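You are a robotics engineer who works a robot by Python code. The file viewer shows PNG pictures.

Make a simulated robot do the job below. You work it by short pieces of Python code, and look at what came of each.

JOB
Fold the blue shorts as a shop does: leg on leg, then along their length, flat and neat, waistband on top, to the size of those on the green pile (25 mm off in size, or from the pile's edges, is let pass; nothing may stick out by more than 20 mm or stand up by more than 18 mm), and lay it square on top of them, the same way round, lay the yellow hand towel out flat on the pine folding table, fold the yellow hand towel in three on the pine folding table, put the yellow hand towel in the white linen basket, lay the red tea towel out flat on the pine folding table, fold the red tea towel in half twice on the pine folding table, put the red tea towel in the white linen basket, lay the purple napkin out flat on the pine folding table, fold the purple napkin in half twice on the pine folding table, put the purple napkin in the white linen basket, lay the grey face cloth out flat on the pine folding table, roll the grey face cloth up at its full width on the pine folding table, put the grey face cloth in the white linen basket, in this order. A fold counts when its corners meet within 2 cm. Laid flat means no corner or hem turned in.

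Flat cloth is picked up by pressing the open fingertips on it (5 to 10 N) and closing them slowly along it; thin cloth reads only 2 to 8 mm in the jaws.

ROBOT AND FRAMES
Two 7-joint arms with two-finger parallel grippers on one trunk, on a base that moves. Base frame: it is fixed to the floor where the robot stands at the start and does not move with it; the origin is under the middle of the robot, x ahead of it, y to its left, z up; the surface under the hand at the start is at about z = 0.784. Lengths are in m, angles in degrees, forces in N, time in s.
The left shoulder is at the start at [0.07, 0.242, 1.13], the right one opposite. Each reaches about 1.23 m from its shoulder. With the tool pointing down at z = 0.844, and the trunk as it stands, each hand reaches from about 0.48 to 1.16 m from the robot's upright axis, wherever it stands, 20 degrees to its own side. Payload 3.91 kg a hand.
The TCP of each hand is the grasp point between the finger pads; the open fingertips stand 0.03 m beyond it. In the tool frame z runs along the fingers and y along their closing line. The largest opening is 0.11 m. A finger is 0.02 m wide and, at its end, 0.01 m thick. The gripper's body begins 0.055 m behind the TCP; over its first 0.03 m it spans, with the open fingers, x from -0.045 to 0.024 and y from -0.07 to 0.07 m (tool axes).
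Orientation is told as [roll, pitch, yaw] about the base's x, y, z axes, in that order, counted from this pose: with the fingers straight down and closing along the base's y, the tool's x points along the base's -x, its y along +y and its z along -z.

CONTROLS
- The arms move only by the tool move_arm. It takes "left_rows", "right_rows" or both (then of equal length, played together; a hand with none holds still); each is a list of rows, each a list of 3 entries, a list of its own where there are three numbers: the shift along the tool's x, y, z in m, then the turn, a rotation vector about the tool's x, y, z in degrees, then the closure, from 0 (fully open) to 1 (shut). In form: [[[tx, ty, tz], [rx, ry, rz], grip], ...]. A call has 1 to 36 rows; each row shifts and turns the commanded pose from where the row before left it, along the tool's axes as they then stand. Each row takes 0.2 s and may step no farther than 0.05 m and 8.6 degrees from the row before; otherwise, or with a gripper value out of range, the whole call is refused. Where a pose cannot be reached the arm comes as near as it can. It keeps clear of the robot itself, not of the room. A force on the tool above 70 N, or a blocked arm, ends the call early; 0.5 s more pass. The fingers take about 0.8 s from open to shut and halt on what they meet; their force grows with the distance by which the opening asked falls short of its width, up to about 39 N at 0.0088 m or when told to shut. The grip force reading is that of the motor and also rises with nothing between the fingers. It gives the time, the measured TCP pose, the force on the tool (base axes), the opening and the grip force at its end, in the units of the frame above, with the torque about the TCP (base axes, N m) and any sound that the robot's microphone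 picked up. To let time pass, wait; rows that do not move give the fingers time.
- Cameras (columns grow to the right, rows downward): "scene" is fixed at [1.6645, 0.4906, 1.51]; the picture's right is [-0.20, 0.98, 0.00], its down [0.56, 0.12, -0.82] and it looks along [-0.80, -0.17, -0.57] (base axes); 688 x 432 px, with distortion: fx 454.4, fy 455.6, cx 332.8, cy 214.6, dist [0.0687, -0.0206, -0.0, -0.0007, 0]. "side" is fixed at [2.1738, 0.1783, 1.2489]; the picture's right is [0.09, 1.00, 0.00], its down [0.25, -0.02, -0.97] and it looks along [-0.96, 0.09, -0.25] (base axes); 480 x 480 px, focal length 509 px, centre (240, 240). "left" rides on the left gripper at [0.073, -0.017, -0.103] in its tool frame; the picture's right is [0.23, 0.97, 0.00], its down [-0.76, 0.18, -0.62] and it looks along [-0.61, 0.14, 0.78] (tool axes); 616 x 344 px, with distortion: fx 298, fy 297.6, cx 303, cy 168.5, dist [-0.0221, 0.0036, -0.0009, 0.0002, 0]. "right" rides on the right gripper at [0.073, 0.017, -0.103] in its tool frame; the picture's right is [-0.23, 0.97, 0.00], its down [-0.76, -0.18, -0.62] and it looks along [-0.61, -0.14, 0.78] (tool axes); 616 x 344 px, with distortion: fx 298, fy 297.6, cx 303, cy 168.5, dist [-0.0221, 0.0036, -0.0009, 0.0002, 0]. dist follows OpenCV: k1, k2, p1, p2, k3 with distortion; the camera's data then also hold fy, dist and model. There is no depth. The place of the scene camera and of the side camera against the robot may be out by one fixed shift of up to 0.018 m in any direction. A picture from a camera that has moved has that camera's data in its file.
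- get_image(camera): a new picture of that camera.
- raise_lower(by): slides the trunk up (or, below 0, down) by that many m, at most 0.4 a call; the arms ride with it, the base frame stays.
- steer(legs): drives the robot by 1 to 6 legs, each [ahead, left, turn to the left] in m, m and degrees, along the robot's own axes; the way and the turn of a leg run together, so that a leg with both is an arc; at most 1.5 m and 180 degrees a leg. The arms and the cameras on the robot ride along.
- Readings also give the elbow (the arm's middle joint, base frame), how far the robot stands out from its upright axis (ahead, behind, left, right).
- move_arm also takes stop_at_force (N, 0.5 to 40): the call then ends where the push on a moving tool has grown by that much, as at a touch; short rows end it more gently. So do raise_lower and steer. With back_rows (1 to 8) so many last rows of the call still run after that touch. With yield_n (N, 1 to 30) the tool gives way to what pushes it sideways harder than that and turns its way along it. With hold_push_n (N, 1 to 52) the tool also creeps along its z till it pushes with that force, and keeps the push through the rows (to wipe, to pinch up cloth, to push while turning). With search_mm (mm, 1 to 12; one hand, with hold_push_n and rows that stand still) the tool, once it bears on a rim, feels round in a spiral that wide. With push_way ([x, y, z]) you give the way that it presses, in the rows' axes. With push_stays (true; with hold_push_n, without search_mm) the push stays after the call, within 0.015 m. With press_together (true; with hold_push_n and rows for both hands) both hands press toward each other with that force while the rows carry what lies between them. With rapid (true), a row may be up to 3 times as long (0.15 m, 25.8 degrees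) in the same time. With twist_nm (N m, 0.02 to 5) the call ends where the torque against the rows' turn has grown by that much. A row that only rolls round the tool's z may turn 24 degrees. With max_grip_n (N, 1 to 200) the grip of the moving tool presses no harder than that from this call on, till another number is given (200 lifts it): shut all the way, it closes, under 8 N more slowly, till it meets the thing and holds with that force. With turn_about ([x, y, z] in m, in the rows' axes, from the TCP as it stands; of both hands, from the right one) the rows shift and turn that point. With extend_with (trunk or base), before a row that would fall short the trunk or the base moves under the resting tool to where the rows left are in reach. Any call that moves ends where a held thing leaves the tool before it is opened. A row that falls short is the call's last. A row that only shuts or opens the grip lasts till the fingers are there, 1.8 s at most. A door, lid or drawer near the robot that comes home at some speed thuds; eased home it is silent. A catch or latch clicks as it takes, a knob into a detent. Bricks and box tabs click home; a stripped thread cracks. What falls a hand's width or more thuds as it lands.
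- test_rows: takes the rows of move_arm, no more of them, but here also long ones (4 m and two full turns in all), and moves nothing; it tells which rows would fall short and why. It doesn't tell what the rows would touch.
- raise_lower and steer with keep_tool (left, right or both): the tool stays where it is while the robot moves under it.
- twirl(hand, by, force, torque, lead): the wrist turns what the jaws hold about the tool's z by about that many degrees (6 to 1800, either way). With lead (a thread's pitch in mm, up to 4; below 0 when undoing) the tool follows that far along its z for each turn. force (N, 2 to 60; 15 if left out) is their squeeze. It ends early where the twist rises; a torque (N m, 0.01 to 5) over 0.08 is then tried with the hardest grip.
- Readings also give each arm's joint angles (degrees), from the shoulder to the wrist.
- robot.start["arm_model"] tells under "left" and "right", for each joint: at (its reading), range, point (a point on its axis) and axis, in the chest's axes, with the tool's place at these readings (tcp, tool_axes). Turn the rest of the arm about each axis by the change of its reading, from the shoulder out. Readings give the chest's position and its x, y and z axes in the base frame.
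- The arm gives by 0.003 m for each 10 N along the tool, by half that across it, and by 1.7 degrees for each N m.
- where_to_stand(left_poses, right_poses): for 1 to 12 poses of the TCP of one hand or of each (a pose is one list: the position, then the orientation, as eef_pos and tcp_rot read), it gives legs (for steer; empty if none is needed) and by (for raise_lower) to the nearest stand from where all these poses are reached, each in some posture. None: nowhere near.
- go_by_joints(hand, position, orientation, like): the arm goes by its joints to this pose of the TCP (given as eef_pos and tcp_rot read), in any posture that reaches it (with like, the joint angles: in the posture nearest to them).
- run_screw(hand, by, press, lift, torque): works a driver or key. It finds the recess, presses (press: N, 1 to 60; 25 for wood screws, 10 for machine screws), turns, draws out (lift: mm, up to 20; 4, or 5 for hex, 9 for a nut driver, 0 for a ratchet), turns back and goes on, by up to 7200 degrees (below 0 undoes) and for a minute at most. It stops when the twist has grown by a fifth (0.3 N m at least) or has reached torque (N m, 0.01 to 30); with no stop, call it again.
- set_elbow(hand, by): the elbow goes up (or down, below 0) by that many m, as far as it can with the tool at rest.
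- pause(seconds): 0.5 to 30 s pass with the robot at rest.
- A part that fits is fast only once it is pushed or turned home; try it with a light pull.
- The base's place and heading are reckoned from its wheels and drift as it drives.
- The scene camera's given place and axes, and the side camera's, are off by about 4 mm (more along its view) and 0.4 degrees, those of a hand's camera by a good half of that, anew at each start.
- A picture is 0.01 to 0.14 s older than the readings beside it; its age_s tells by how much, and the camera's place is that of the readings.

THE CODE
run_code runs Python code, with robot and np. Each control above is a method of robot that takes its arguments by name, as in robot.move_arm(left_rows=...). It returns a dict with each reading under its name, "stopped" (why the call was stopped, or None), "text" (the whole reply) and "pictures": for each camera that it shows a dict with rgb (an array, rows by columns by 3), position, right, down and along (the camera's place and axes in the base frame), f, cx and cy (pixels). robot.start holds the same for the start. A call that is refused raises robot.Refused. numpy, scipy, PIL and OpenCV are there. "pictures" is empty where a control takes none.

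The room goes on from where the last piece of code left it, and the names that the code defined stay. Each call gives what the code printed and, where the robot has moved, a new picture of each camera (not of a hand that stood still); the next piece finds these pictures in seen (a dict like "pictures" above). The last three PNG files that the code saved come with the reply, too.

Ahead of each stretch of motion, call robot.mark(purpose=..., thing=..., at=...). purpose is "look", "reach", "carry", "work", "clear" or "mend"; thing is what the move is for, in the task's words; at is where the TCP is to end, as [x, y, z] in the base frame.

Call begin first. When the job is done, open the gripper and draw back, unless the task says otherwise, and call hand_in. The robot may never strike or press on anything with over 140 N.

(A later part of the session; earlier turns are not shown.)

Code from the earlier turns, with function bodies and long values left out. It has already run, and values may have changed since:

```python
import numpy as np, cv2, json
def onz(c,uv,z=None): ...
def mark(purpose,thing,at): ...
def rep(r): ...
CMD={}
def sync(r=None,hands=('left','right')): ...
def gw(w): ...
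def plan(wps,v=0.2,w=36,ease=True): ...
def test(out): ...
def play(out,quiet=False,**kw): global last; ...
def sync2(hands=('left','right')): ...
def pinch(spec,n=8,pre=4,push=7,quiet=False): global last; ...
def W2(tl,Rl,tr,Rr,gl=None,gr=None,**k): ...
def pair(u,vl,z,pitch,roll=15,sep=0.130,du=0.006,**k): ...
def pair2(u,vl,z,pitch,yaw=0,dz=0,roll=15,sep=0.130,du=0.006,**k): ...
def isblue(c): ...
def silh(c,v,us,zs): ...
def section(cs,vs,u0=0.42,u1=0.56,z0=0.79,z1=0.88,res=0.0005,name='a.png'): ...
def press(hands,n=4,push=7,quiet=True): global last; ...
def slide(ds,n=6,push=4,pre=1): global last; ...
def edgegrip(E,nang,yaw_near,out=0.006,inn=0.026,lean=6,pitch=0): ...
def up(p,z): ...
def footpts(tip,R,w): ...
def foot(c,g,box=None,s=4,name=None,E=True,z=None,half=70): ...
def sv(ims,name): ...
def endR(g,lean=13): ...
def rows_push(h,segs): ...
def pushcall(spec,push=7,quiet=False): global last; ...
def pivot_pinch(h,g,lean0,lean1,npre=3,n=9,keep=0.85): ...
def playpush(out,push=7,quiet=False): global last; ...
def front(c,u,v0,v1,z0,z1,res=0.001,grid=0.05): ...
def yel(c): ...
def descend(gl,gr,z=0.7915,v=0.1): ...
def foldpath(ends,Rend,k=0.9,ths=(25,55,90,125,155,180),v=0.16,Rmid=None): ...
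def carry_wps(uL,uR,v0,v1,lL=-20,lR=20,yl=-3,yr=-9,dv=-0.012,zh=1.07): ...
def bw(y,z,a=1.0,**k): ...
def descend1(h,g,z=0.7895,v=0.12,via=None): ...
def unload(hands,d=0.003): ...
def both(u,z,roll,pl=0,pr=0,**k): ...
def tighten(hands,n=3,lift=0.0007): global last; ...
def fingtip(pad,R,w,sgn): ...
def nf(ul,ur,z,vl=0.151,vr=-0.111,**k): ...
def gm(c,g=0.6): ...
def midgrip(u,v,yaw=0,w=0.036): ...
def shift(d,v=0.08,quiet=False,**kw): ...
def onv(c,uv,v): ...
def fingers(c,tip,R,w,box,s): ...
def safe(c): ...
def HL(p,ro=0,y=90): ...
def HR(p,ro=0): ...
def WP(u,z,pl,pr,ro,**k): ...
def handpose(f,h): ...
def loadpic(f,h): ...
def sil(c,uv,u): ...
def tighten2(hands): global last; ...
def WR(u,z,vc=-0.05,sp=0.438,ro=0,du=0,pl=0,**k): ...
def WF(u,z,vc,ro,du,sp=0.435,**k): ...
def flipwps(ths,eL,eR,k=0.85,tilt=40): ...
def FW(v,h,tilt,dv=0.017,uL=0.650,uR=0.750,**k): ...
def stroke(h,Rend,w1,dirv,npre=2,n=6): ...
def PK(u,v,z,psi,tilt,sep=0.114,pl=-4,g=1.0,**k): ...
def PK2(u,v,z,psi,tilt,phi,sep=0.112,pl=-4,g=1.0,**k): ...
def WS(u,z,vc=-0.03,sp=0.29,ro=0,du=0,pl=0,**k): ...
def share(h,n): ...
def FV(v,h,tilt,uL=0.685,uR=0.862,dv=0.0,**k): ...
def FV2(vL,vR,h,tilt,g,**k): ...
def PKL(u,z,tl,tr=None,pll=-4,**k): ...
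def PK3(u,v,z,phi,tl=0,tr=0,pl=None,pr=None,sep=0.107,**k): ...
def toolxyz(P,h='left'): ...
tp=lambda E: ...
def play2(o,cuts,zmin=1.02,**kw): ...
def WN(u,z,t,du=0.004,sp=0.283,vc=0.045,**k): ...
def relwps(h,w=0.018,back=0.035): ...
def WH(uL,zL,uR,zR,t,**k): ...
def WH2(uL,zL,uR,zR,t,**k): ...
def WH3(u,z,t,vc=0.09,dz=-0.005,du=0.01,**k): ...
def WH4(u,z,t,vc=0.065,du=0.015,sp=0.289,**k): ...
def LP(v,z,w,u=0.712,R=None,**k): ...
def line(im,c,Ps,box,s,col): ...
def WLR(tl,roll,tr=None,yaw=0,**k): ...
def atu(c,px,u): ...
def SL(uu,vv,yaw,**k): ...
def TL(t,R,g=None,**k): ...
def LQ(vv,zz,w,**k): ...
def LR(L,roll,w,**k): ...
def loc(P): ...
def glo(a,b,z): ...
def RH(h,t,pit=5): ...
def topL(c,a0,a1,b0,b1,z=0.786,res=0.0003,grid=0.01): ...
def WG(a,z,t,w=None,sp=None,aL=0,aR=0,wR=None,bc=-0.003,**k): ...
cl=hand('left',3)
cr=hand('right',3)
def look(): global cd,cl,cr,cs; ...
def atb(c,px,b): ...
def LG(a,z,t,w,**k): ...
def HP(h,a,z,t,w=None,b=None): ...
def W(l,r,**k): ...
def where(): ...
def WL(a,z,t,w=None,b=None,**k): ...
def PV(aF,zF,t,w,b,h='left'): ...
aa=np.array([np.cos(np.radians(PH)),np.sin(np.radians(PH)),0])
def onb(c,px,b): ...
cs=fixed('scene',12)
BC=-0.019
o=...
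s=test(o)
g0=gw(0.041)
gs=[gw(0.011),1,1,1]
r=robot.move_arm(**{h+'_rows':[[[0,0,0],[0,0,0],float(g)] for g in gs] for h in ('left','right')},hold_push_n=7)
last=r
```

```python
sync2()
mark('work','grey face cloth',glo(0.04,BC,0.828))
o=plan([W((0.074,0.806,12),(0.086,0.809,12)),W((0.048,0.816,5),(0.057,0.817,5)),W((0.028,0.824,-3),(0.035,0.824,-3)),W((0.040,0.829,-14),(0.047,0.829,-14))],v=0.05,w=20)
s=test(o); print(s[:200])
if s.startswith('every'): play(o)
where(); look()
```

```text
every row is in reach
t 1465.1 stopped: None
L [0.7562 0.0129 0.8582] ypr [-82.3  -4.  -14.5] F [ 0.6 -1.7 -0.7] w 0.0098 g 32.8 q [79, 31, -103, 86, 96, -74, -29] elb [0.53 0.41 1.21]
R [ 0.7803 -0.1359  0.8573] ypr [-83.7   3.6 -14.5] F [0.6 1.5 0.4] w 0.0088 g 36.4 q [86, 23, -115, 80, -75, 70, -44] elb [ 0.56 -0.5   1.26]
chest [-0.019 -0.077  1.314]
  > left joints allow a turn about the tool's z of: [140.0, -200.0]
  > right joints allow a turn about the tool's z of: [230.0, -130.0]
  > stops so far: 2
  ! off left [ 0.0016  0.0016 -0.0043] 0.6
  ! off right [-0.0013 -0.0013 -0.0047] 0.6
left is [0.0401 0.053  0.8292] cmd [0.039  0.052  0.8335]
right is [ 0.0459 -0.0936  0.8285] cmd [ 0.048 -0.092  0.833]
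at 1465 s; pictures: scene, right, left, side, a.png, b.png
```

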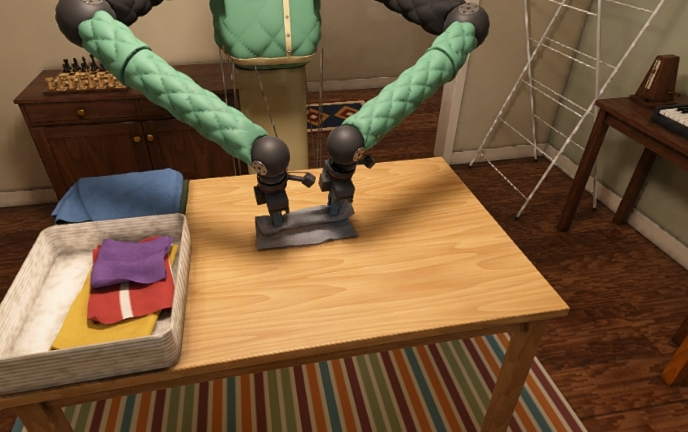

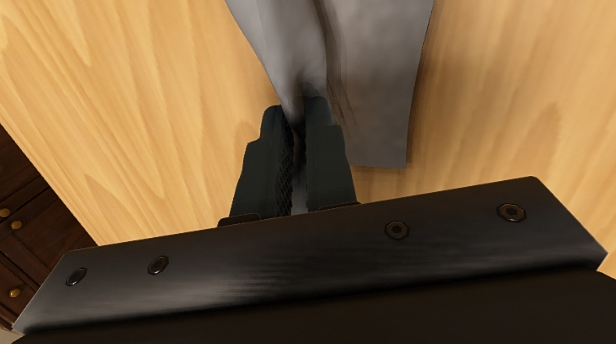

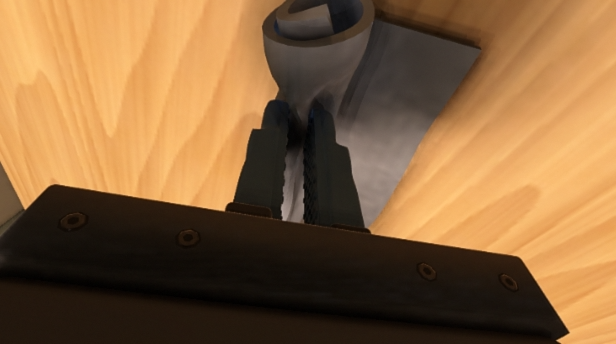

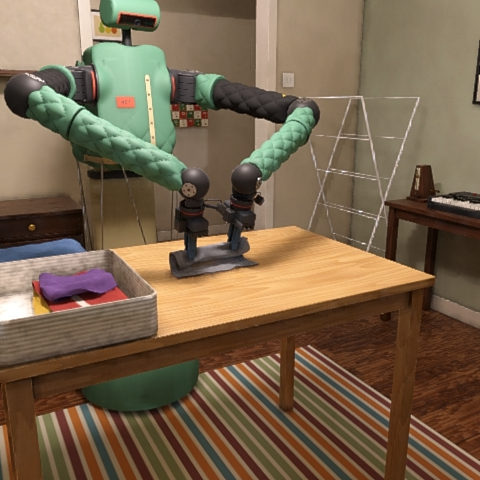

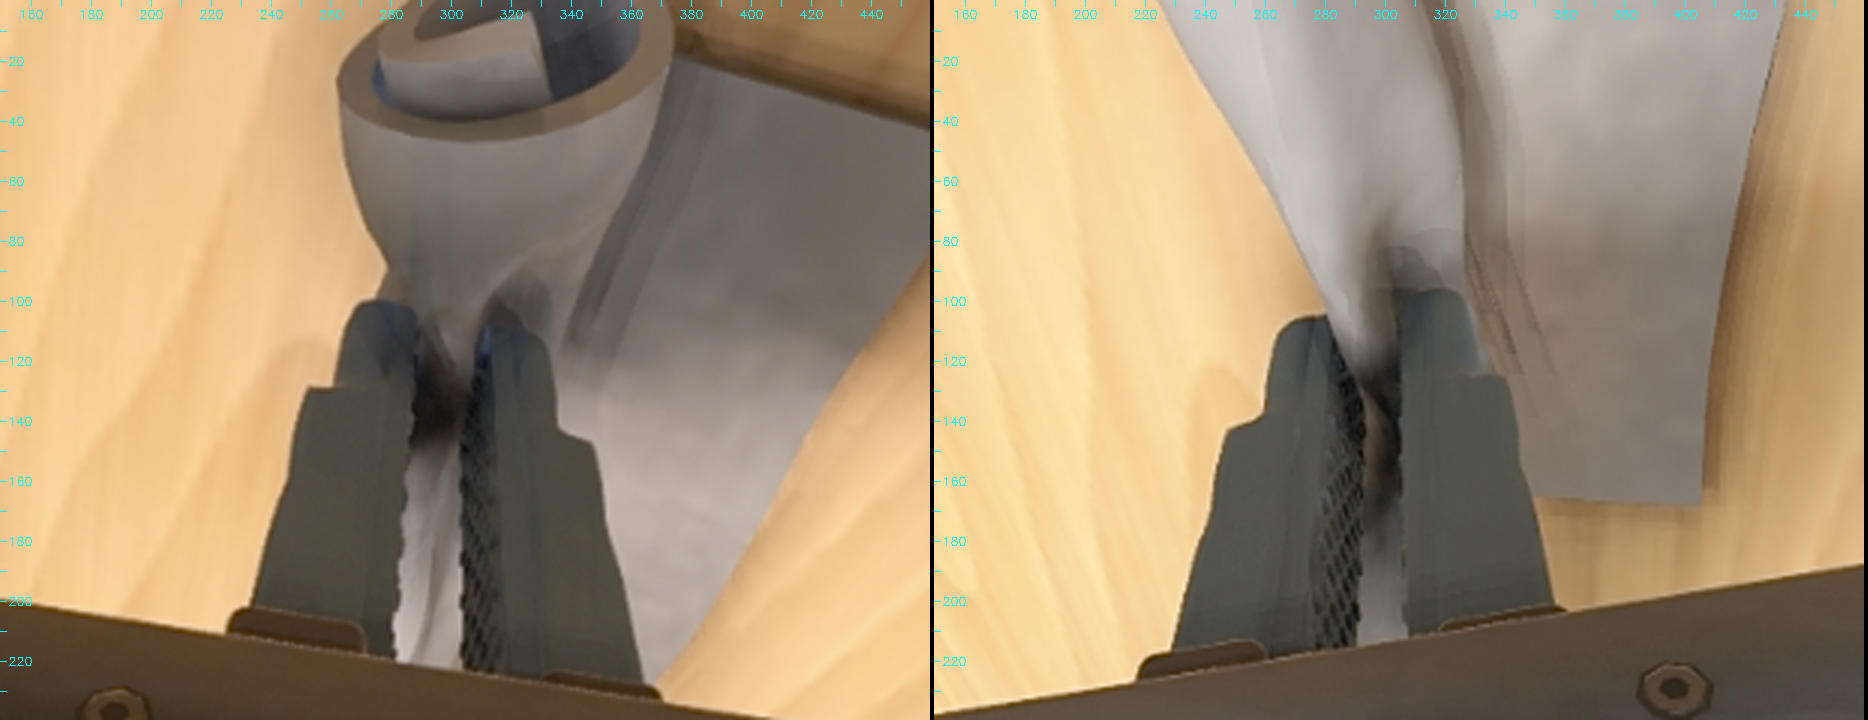

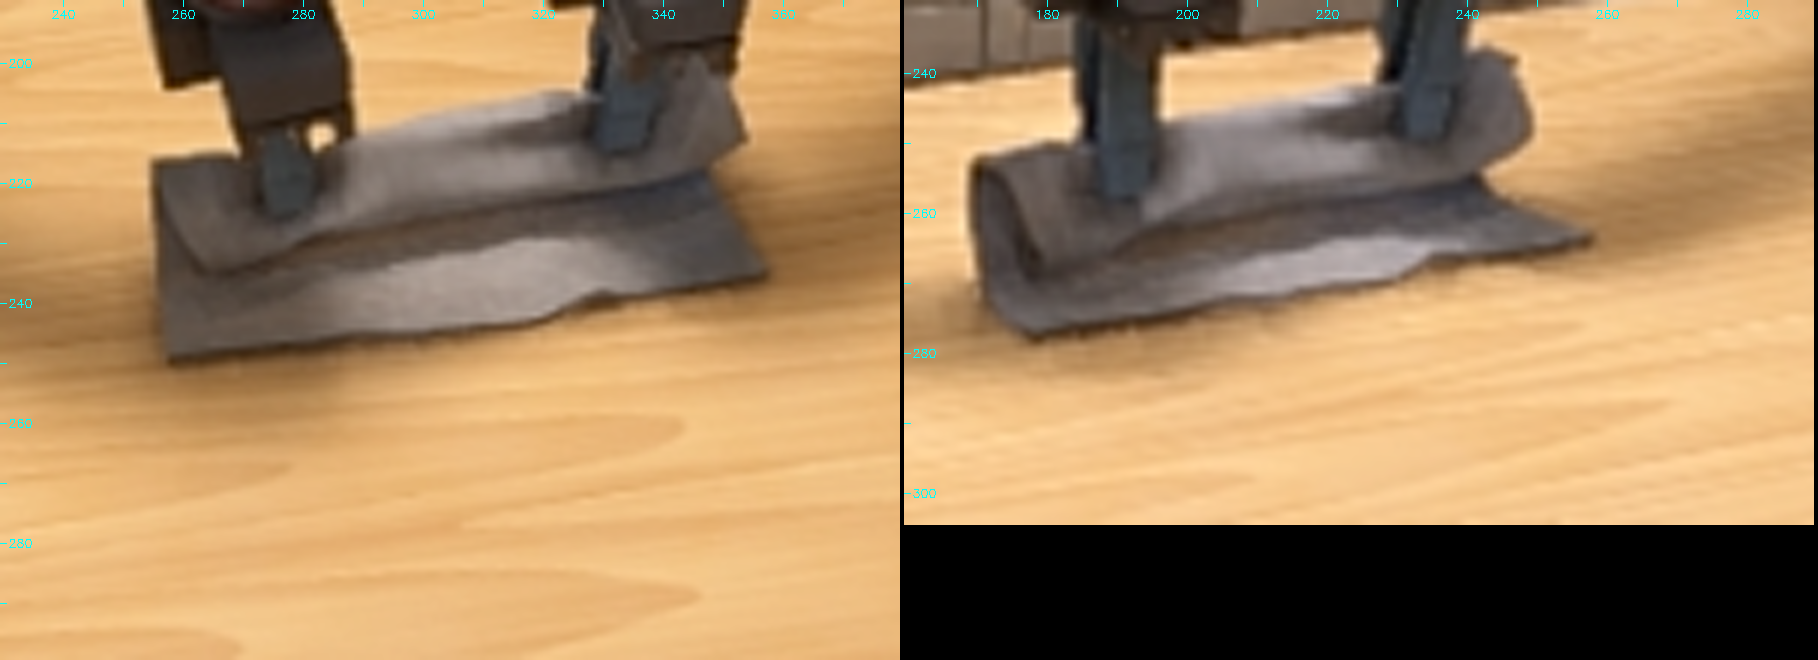

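```python
for px in ((257.5,250),(357,234),(300,245)): print(px,loc(onz(cs,px,0.787)).round(3))
mark('work','grey face cloth',glo(0.09,BC,0.805))
o=plan([W((0.049,0.818,-26),(0.055,0.819,-26)),W((0.068,0.813,-40),(0.072,0.814,-40)),W((0.088,0.805,-52),(0.089,0.806,-52))],v=0.04,w=22)
s=test(o); print(s[:200])
if s.startswith('every'): play(o)
where(); look()
```

```text
(257.5, 250) [ 0.096 -0.154  0.787]
(357, 234) [0.108 0.103 0.787]
(300, 245) [ 0.108 -0.049  0.787]
every row is in reach
t 1467.9 stopped: None
L [0.819  0.0207 0.8242] ypr [-79.8  -2.3 -52.4] F [ 1.2 -1.   0.8] w 0.0097 g 33.2 q [71, 13, -100, 43, 122, -107, -52] elb [0.56 0.26 1.13]
R [ 0.8371 -0.128   0.8265] ypr [-85.8   2.4 -52.1] F [-0.4  0.7  0.1] w 0.0084 g 34.7 q [74, 2, -113, 29, -56, 112, -68] elb [ 0.57 -0.3   1.15]
chest [-0.018 -0.076  1.312]
  > left joints allow a turn about the tool's z of: [120.0, -230.0]
  > right joints allow a turn about the tool's z of: [240.0, -100.0]
  > stops so far: 2
  ! off left [ 0.0005  0.0016 -0.0037] 0.4
  ! off right [-0.0024 -0.0005 -0.0019] 0.4
left is [0.0882 0.0545 0.8077] cmd [0.087  0.052  0.8095]
right is [ 0.0884 -0.0931  0.8065] cmd [ 0.09  -0.092  0.81 ]
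at 1468 s; pictures: scene, right, left, side, a.png, b.png
```

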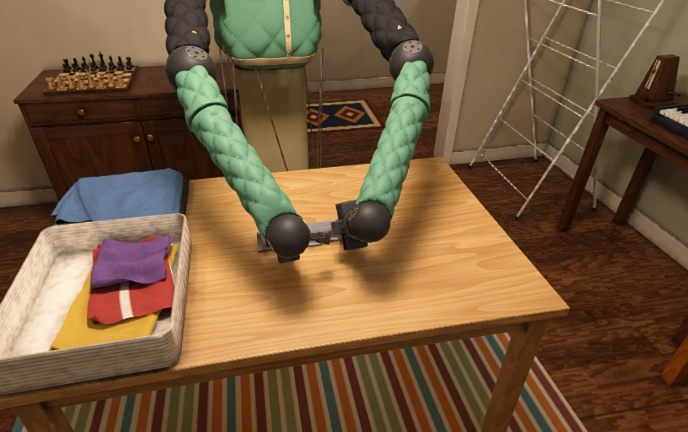

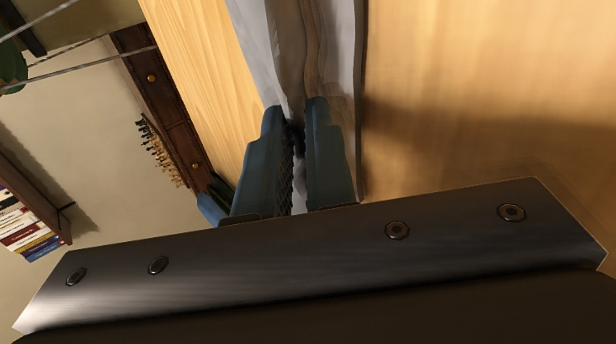

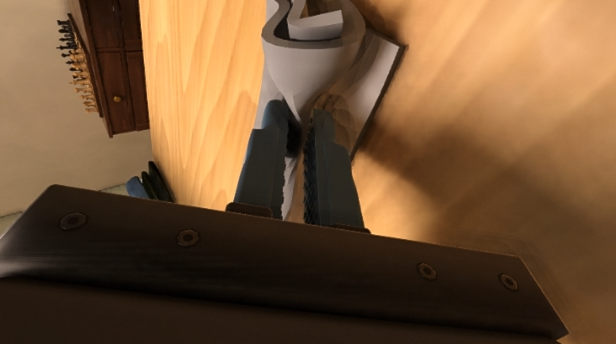

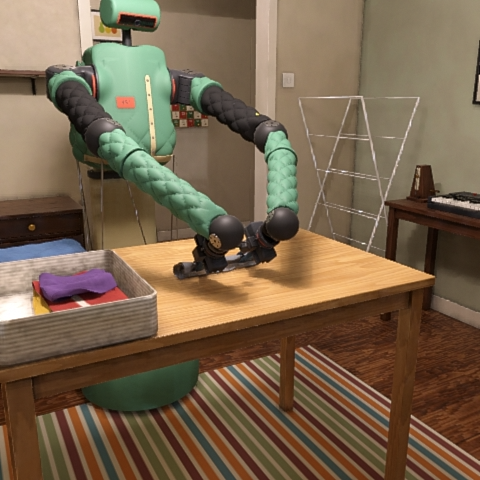

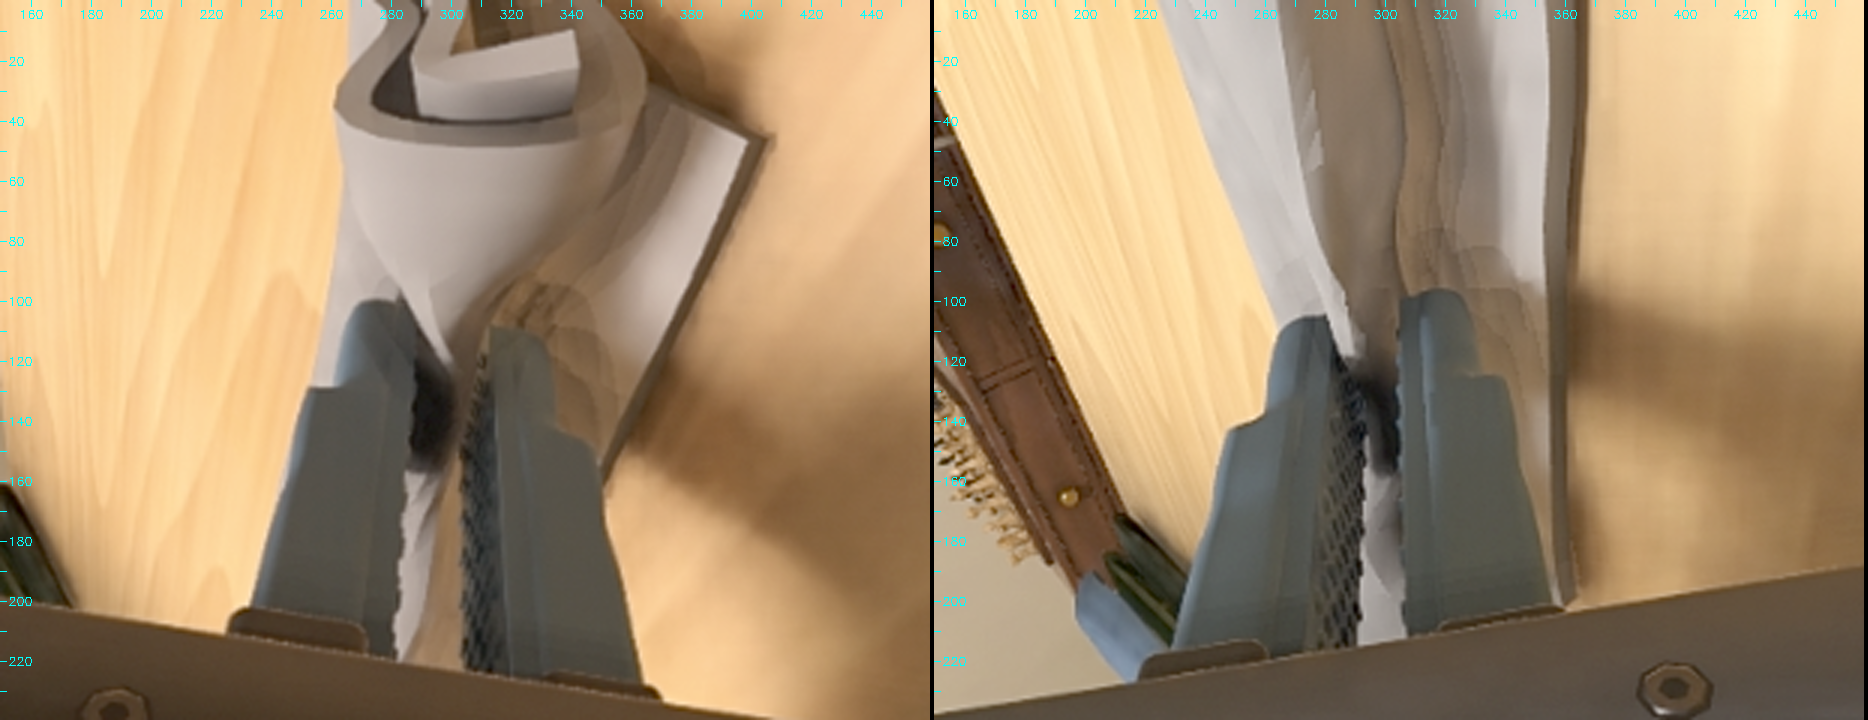

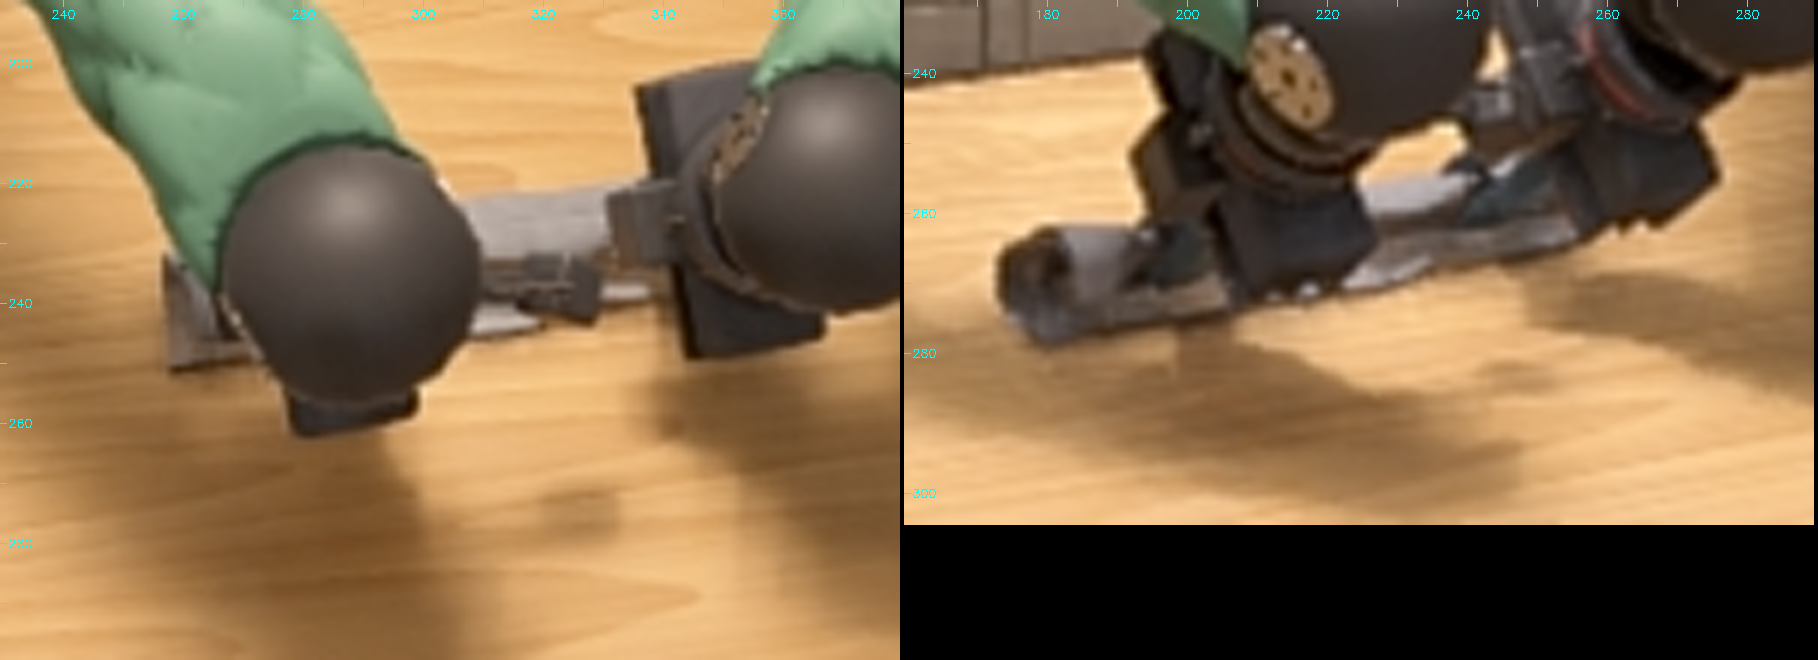

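```python
print(loc(onz(cl,(398,46),0.788)).round(3),loc(onz(cl,(352,150),0.788)).round(3),loc(onz(cr,(354,20),0.788)).round(3),loc(onz(cr,(356,190),0.788)).round(3))
mark('work','grey face cloth',glo(0.10,BC,0.803))
o=plan([W((0.100,0.801,-50),(0.097,0.803,-50))],v=0.025,w=22)
s=test(o); print(s[:200])
if s.startswith('every'):
    play(o,quiet=True); where()
    mark('clear','grey face cloth',glo(0.10,BC,0.88))
    o=plan([W((0.097,0.8055,-49,0.024),(0.094,0.807,-49,0.023),n=4),
        W((0.097,0.8055,-49,0.024),(0.094,0.807,-49,0.023),n=1),
        W((0.118,0.809,-44,0.026),(0.115,0.810,-44,0.025),v=0.04),
        W((0.138,0.824,-37,0.028),(0.136,0.824,-37,0.028),v=0.06),
        W((0.132,0.856,-24,0.045),(0.132,0.856,-24,0.045)),
        W((0.105,0.880,-5,0.07),(0.105,0.880,-5,0.07))],v=0.08,w=30)
    s=test(o); print(s[:200])
    if s.startswith('every'): play(o,quiet=True)
where(); look()
sv([topL(cl,0.0,0.18,-0.18,0.14,0.80,res=0.00035),topL(cr,0.0,0.18,-0.18,0.14,0.80,res=0.00035)],'c.png')
```

```text
[0.113 0.103 0.788] [0.113 0.049 0.788] [ 0.116 -0.053  0.788] [ 0.101 -0.147  0.788]
every row is in reach
  ! off left [ 0.0018  0.0007 -0.0027] 0.7
  ! off right [-0.0014 -0.0003 -0.0029] 0.9
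left is [0.0991 0.0525 0.8021] cmd [0.099  0.052  0.8055]
right is [ 0.094  -0.0923  0.8034] cmd [ 0.098 -0.092  0.807]
every row is in reach
  ! off left [ 0.0013  0.001  -0.0047] 0.6
  ! off right [-0.0005 -0.0006 -0.0035] 0.7
left is [0.1043 0.052  0.88  ] cmd [0.104  0.052  0.8845]
right is [ 0.1055 -0.0927  0.8792] cmd [ 0.106 -0.092  0.884]
at 1473 s; pictures: scene, right, left, side, a.png, b.png, c.png
```

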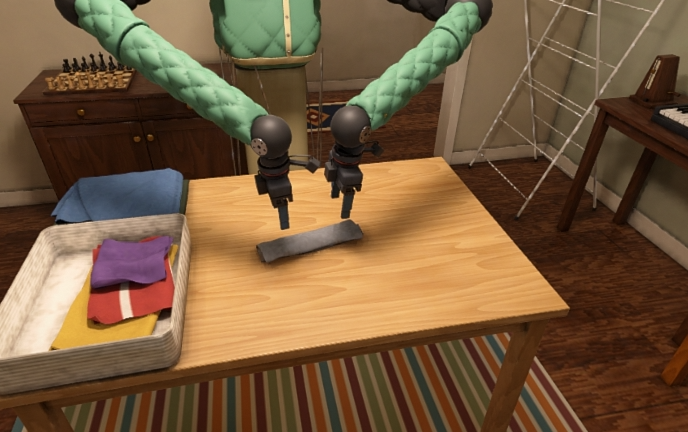

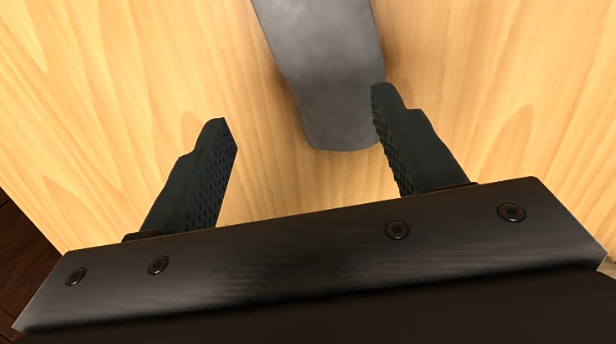

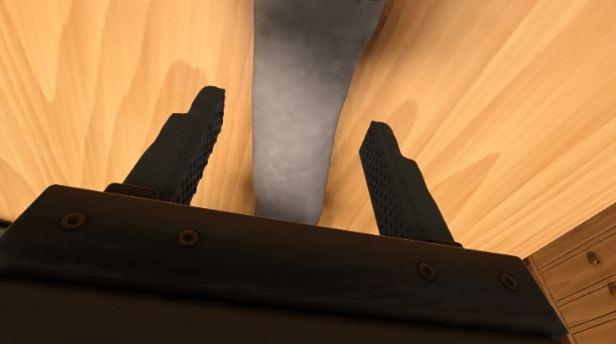

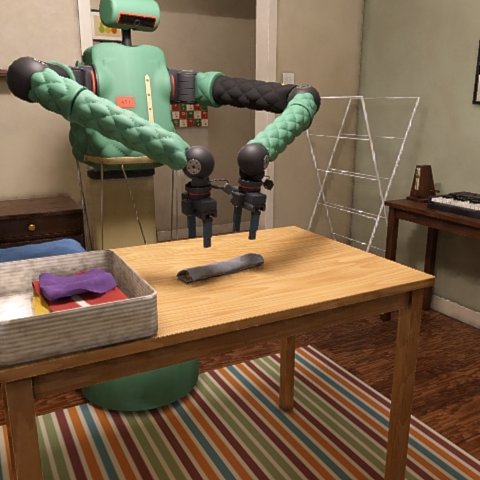

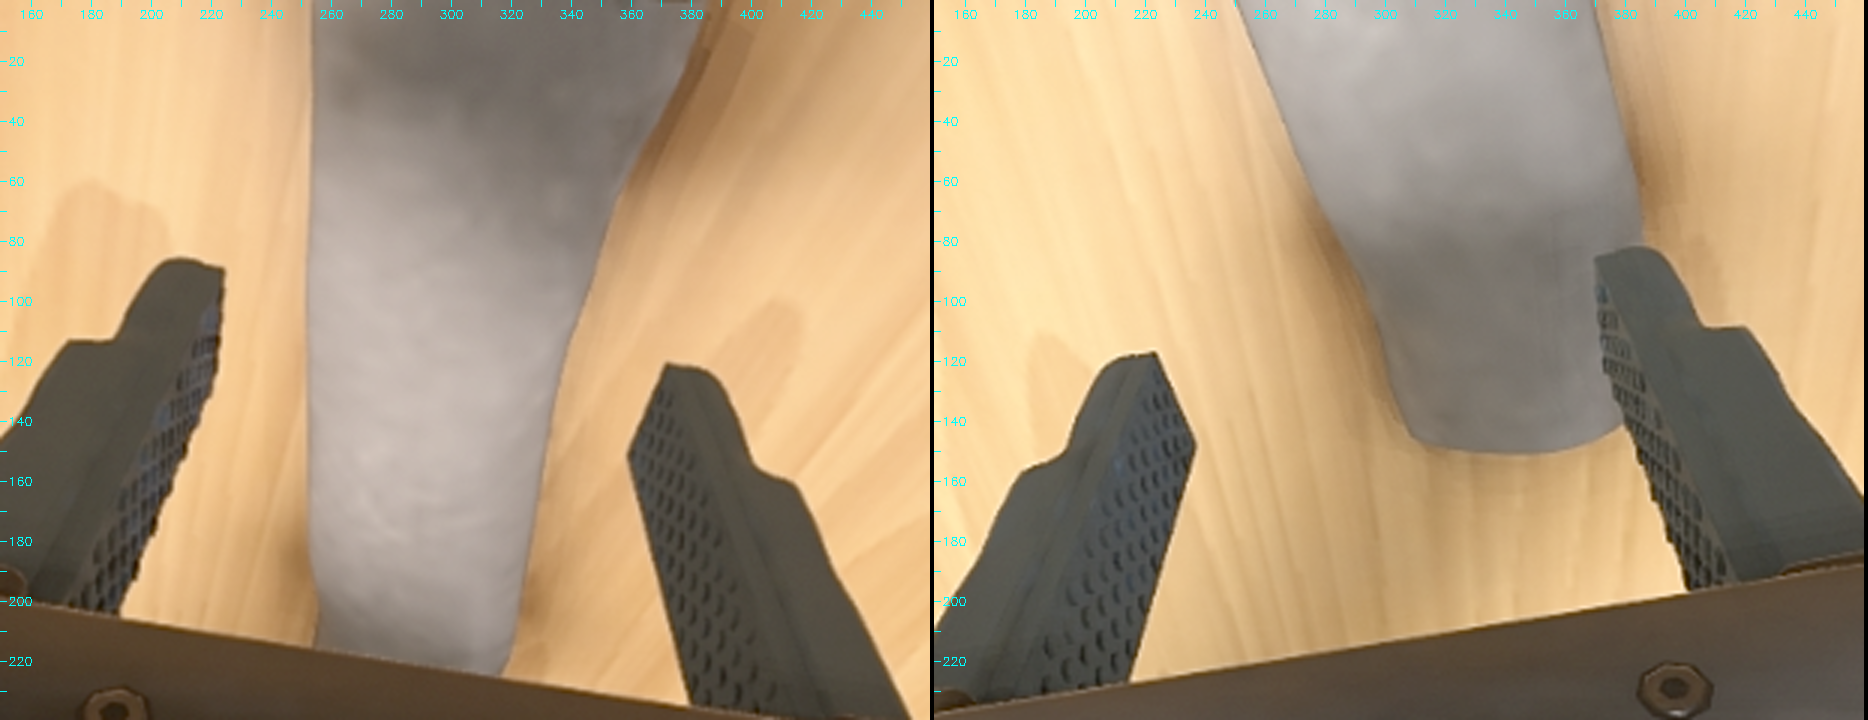

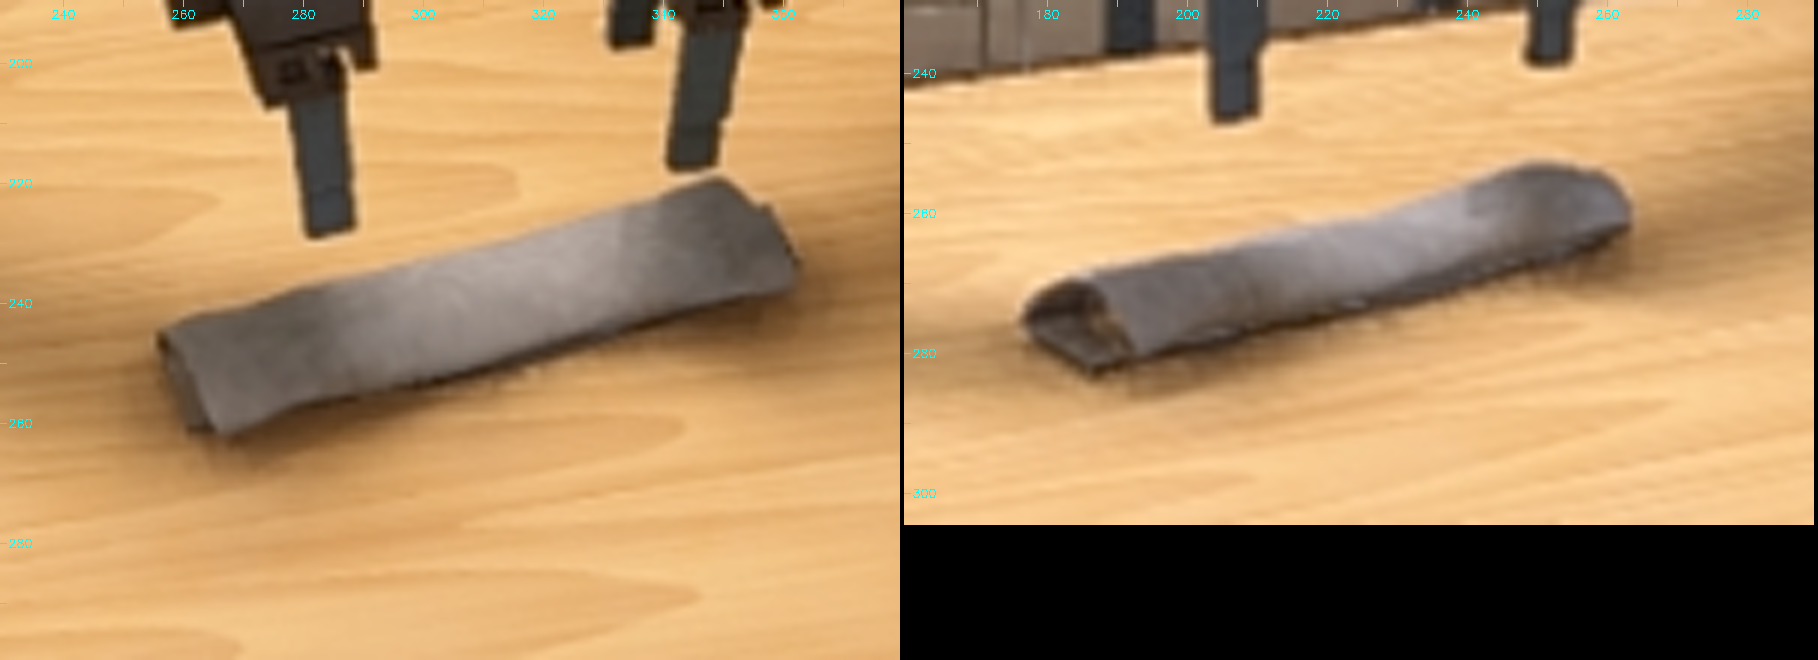

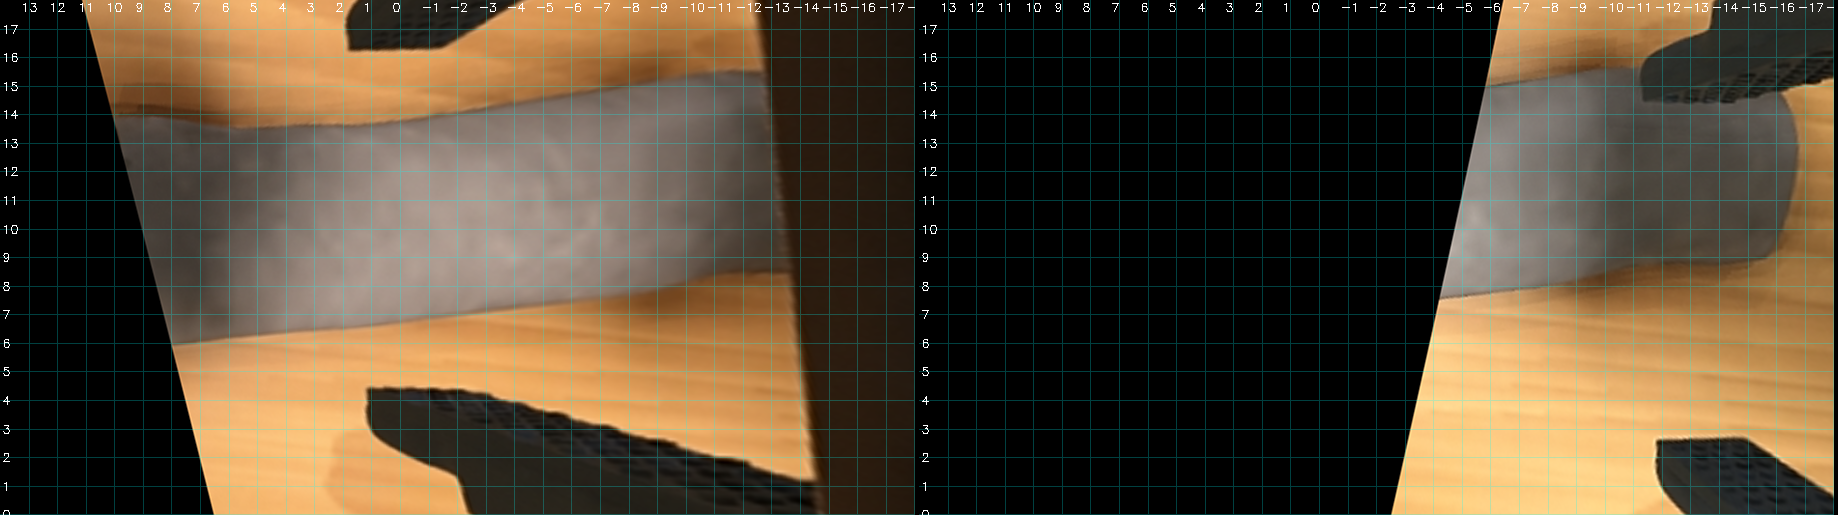

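```python
BC=-0.021; SP=0.142
mark('mend','grey face cloth',glo(0.128,BC,0.795))
o=plan([W((0.1185,0.84,-9,0.042),(0.1385,0.84,-9,0.042)),W((0.1185,0.818,-9,0.042),(0.1385,0.818,-9,0.042),v=0.06),W((0.1185,0.801,-9,0.042),(0.1385,0.801,-9,0.042),v=0.04)],v=0.1,w=30)
s=test(o); print(s[:200])
if s.startswith('every'):
    play(o,quiet=True); where()
    press(['left','right'],n=4,push=7)
print([round(share(h,aa),4) for h in ('left','right')])
where(); look()
```

```text
every row is in reach
  ! off left [ 0.0022  0.0021 -0.0046] 0.6
  ! off right [-0.0018  0.0006 -0.0041] 0.7
left is [0.1172 0.0511 0.8015] cmd [0.1175 0.049  0.8055]
right is [ 0.1376 -0.0935  0.8008] cmd [ 0.1395 -0.093   0.805 ]
[('left', array([0.8266, 0.0162, 0.7949]), array([-0.1, -0.3,  2.7])), ('right', array([ 0.8622, -0.1249,  0.7966]), array([0. , 0.3, 2.7]))]
[np.float64(-0.0155), np.float64(-0.0192)]
left is [0.1165 0.05   0.7944] cmd [0.1182 0.0502 0.7949]
right is [ 0.1369 -0.0923  0.7954] cmd [ 0.1364 -0.0943  0.7966]
at 1476 s; pictures: scene, right, left, side, a.png, b.png
```

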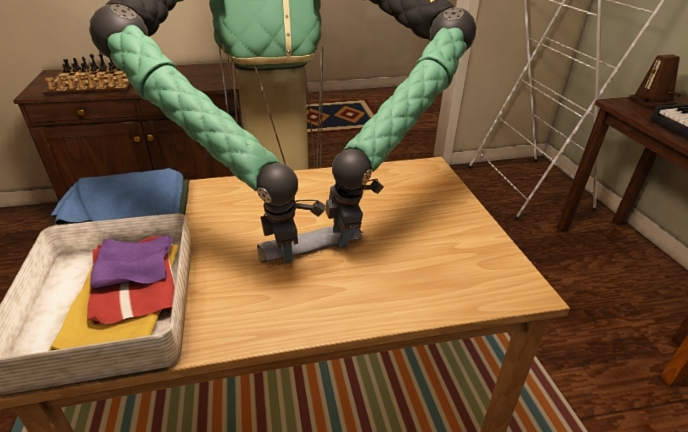

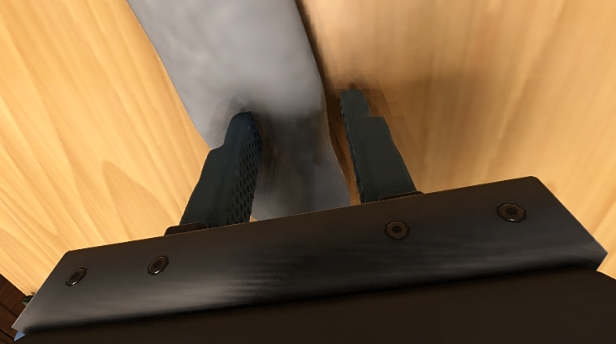

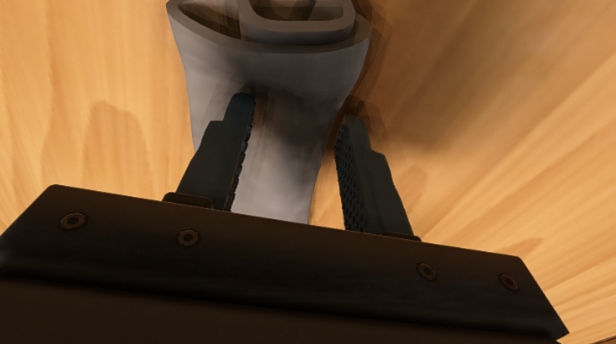

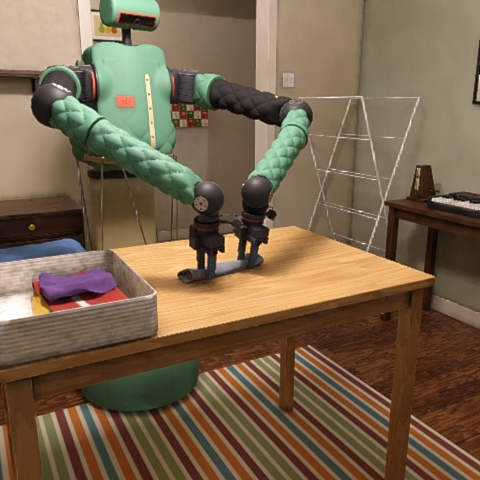

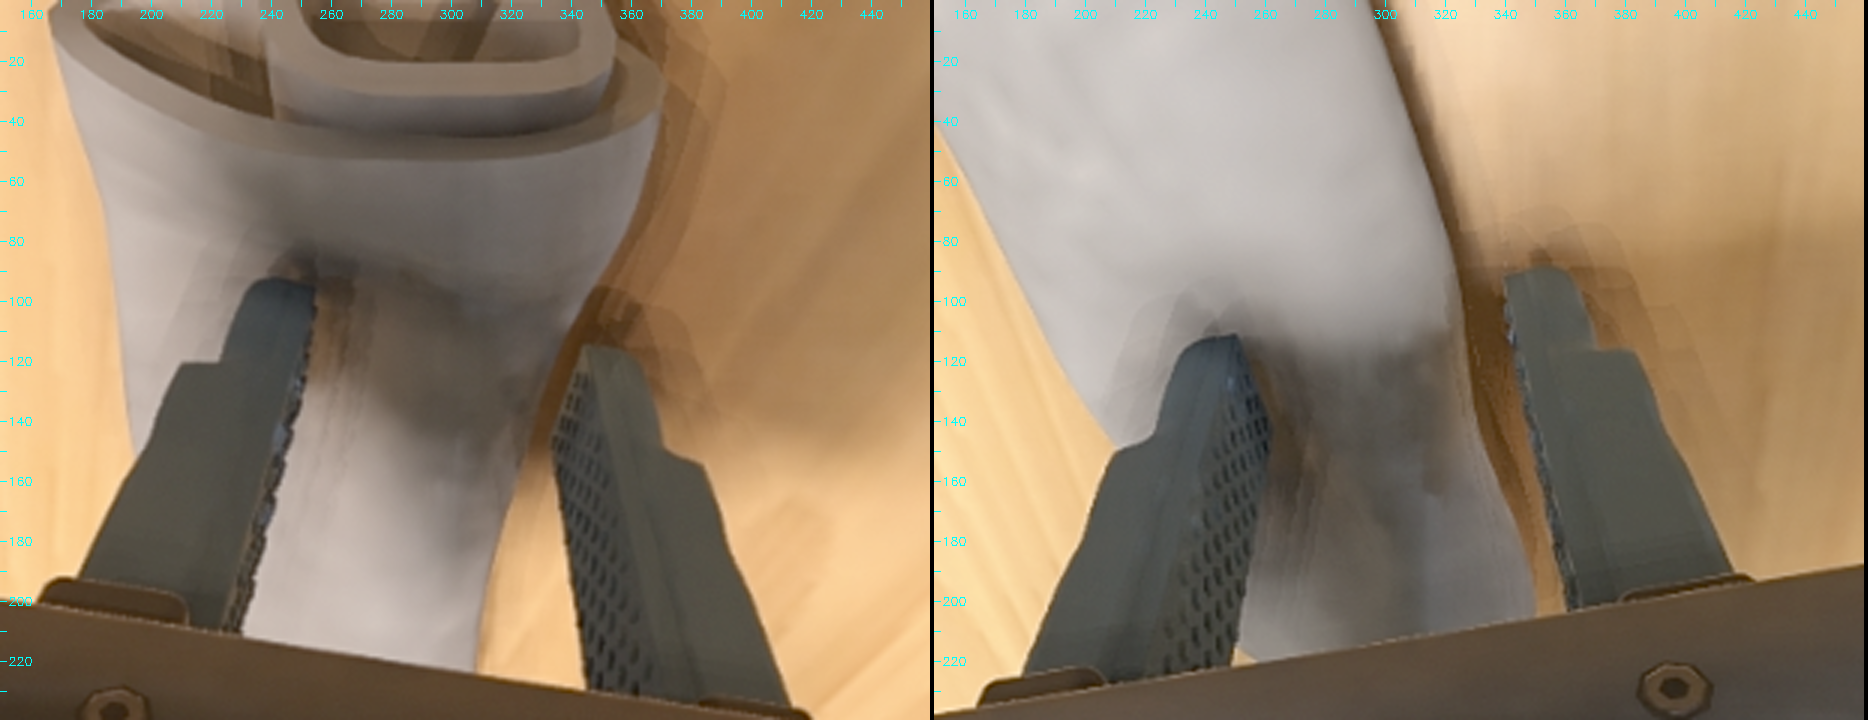

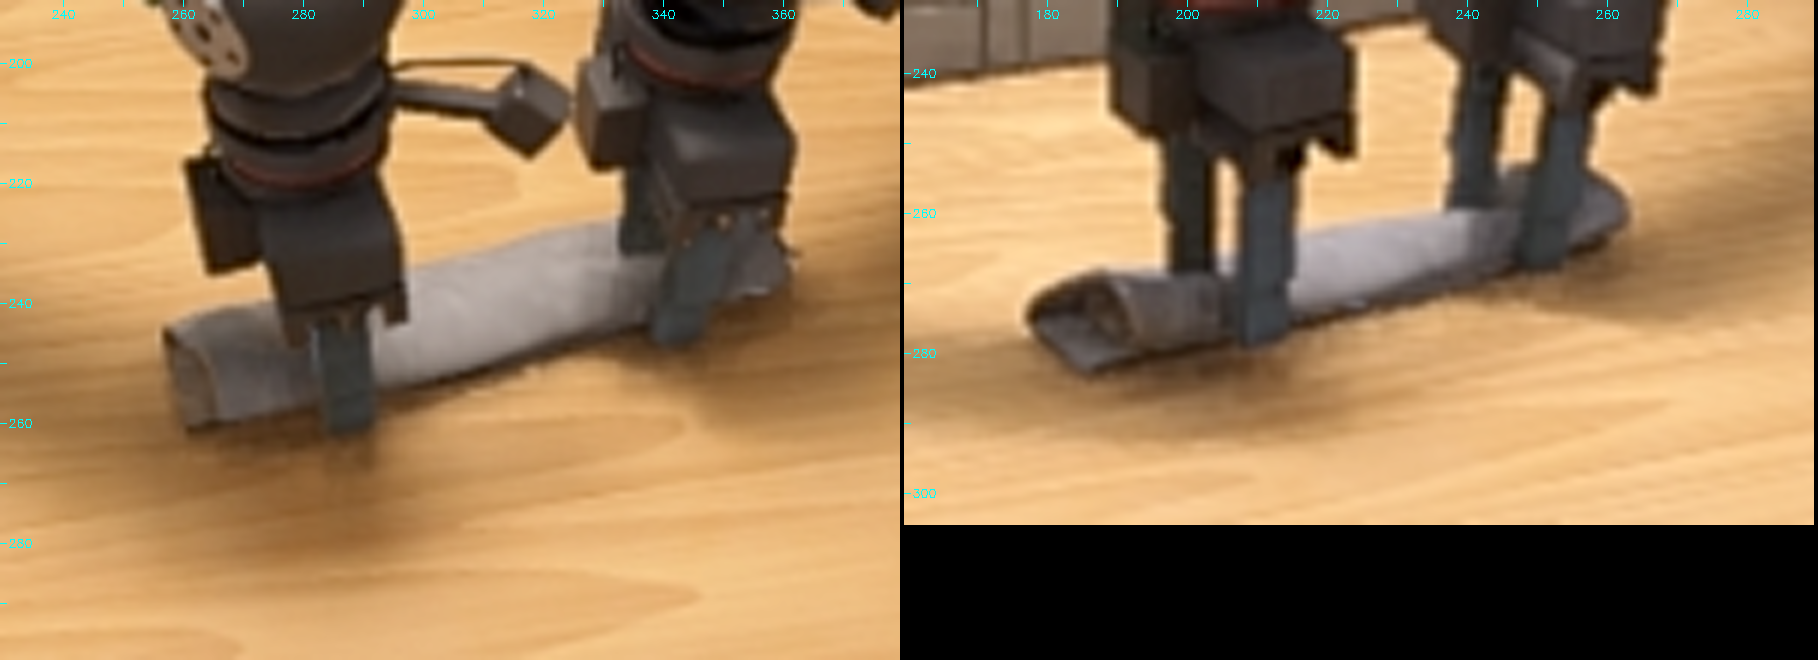

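```python
g0=gw(0.042)
gs=[g0,g0]+list(np.linspace(g0,1,5)[1:])+[1,1]
def closeit(gs,push=7):
    global last
    r=robot.move_arm(**{h+'_rows':[[[0,0,0],[0,0,0],float(g)] for g in gs] for h in ('left','right')},hold_push_n=push); last=r
    sync(r,['left','right']); rep(r)
    for h in ('left','right'): CMD[h][2]=1.0
    return r
r=closeit(gs)
where(); look()
```

```text
t 1479.3 stopped: None
L [0.8322 0.0166 0.826 ] ypr [-82.9  -3.8  -9.8] F [-1.  -1.7 10.2] w 0.0103 g 36.8 q [78, 25, -105, 74, 96, -70, -37] elb [0.54 0.36 1.2 ]
R [ 0.8672 -0.1258  0.8273] ypr [-83.3   4.   -9.4] F [-1.7  2.1  9. ] w 0.0095 g 37.6 q [83, 17, -115, 64, -74, 68, -53] elb [ 0.58 -0.44  1.23]
chest [-0.021 -0.077  1.315]
  > left joints allow a turn about the tool's z of: [130.0, -210.0]
  > right joints allow a turn about the tool's z of: [230.0, -120.0]
  > stops so far: 2
left is [0.1164 0.0489 0.7976] cmd [0.1188 0.0479 0.7965]
right is [ 0.1364 -0.0932  0.7977] cmd [ 0.1364 -0.0937  0.7978]
at 1479 s; pictures: scene, right, left, side, a.png, b.png
```

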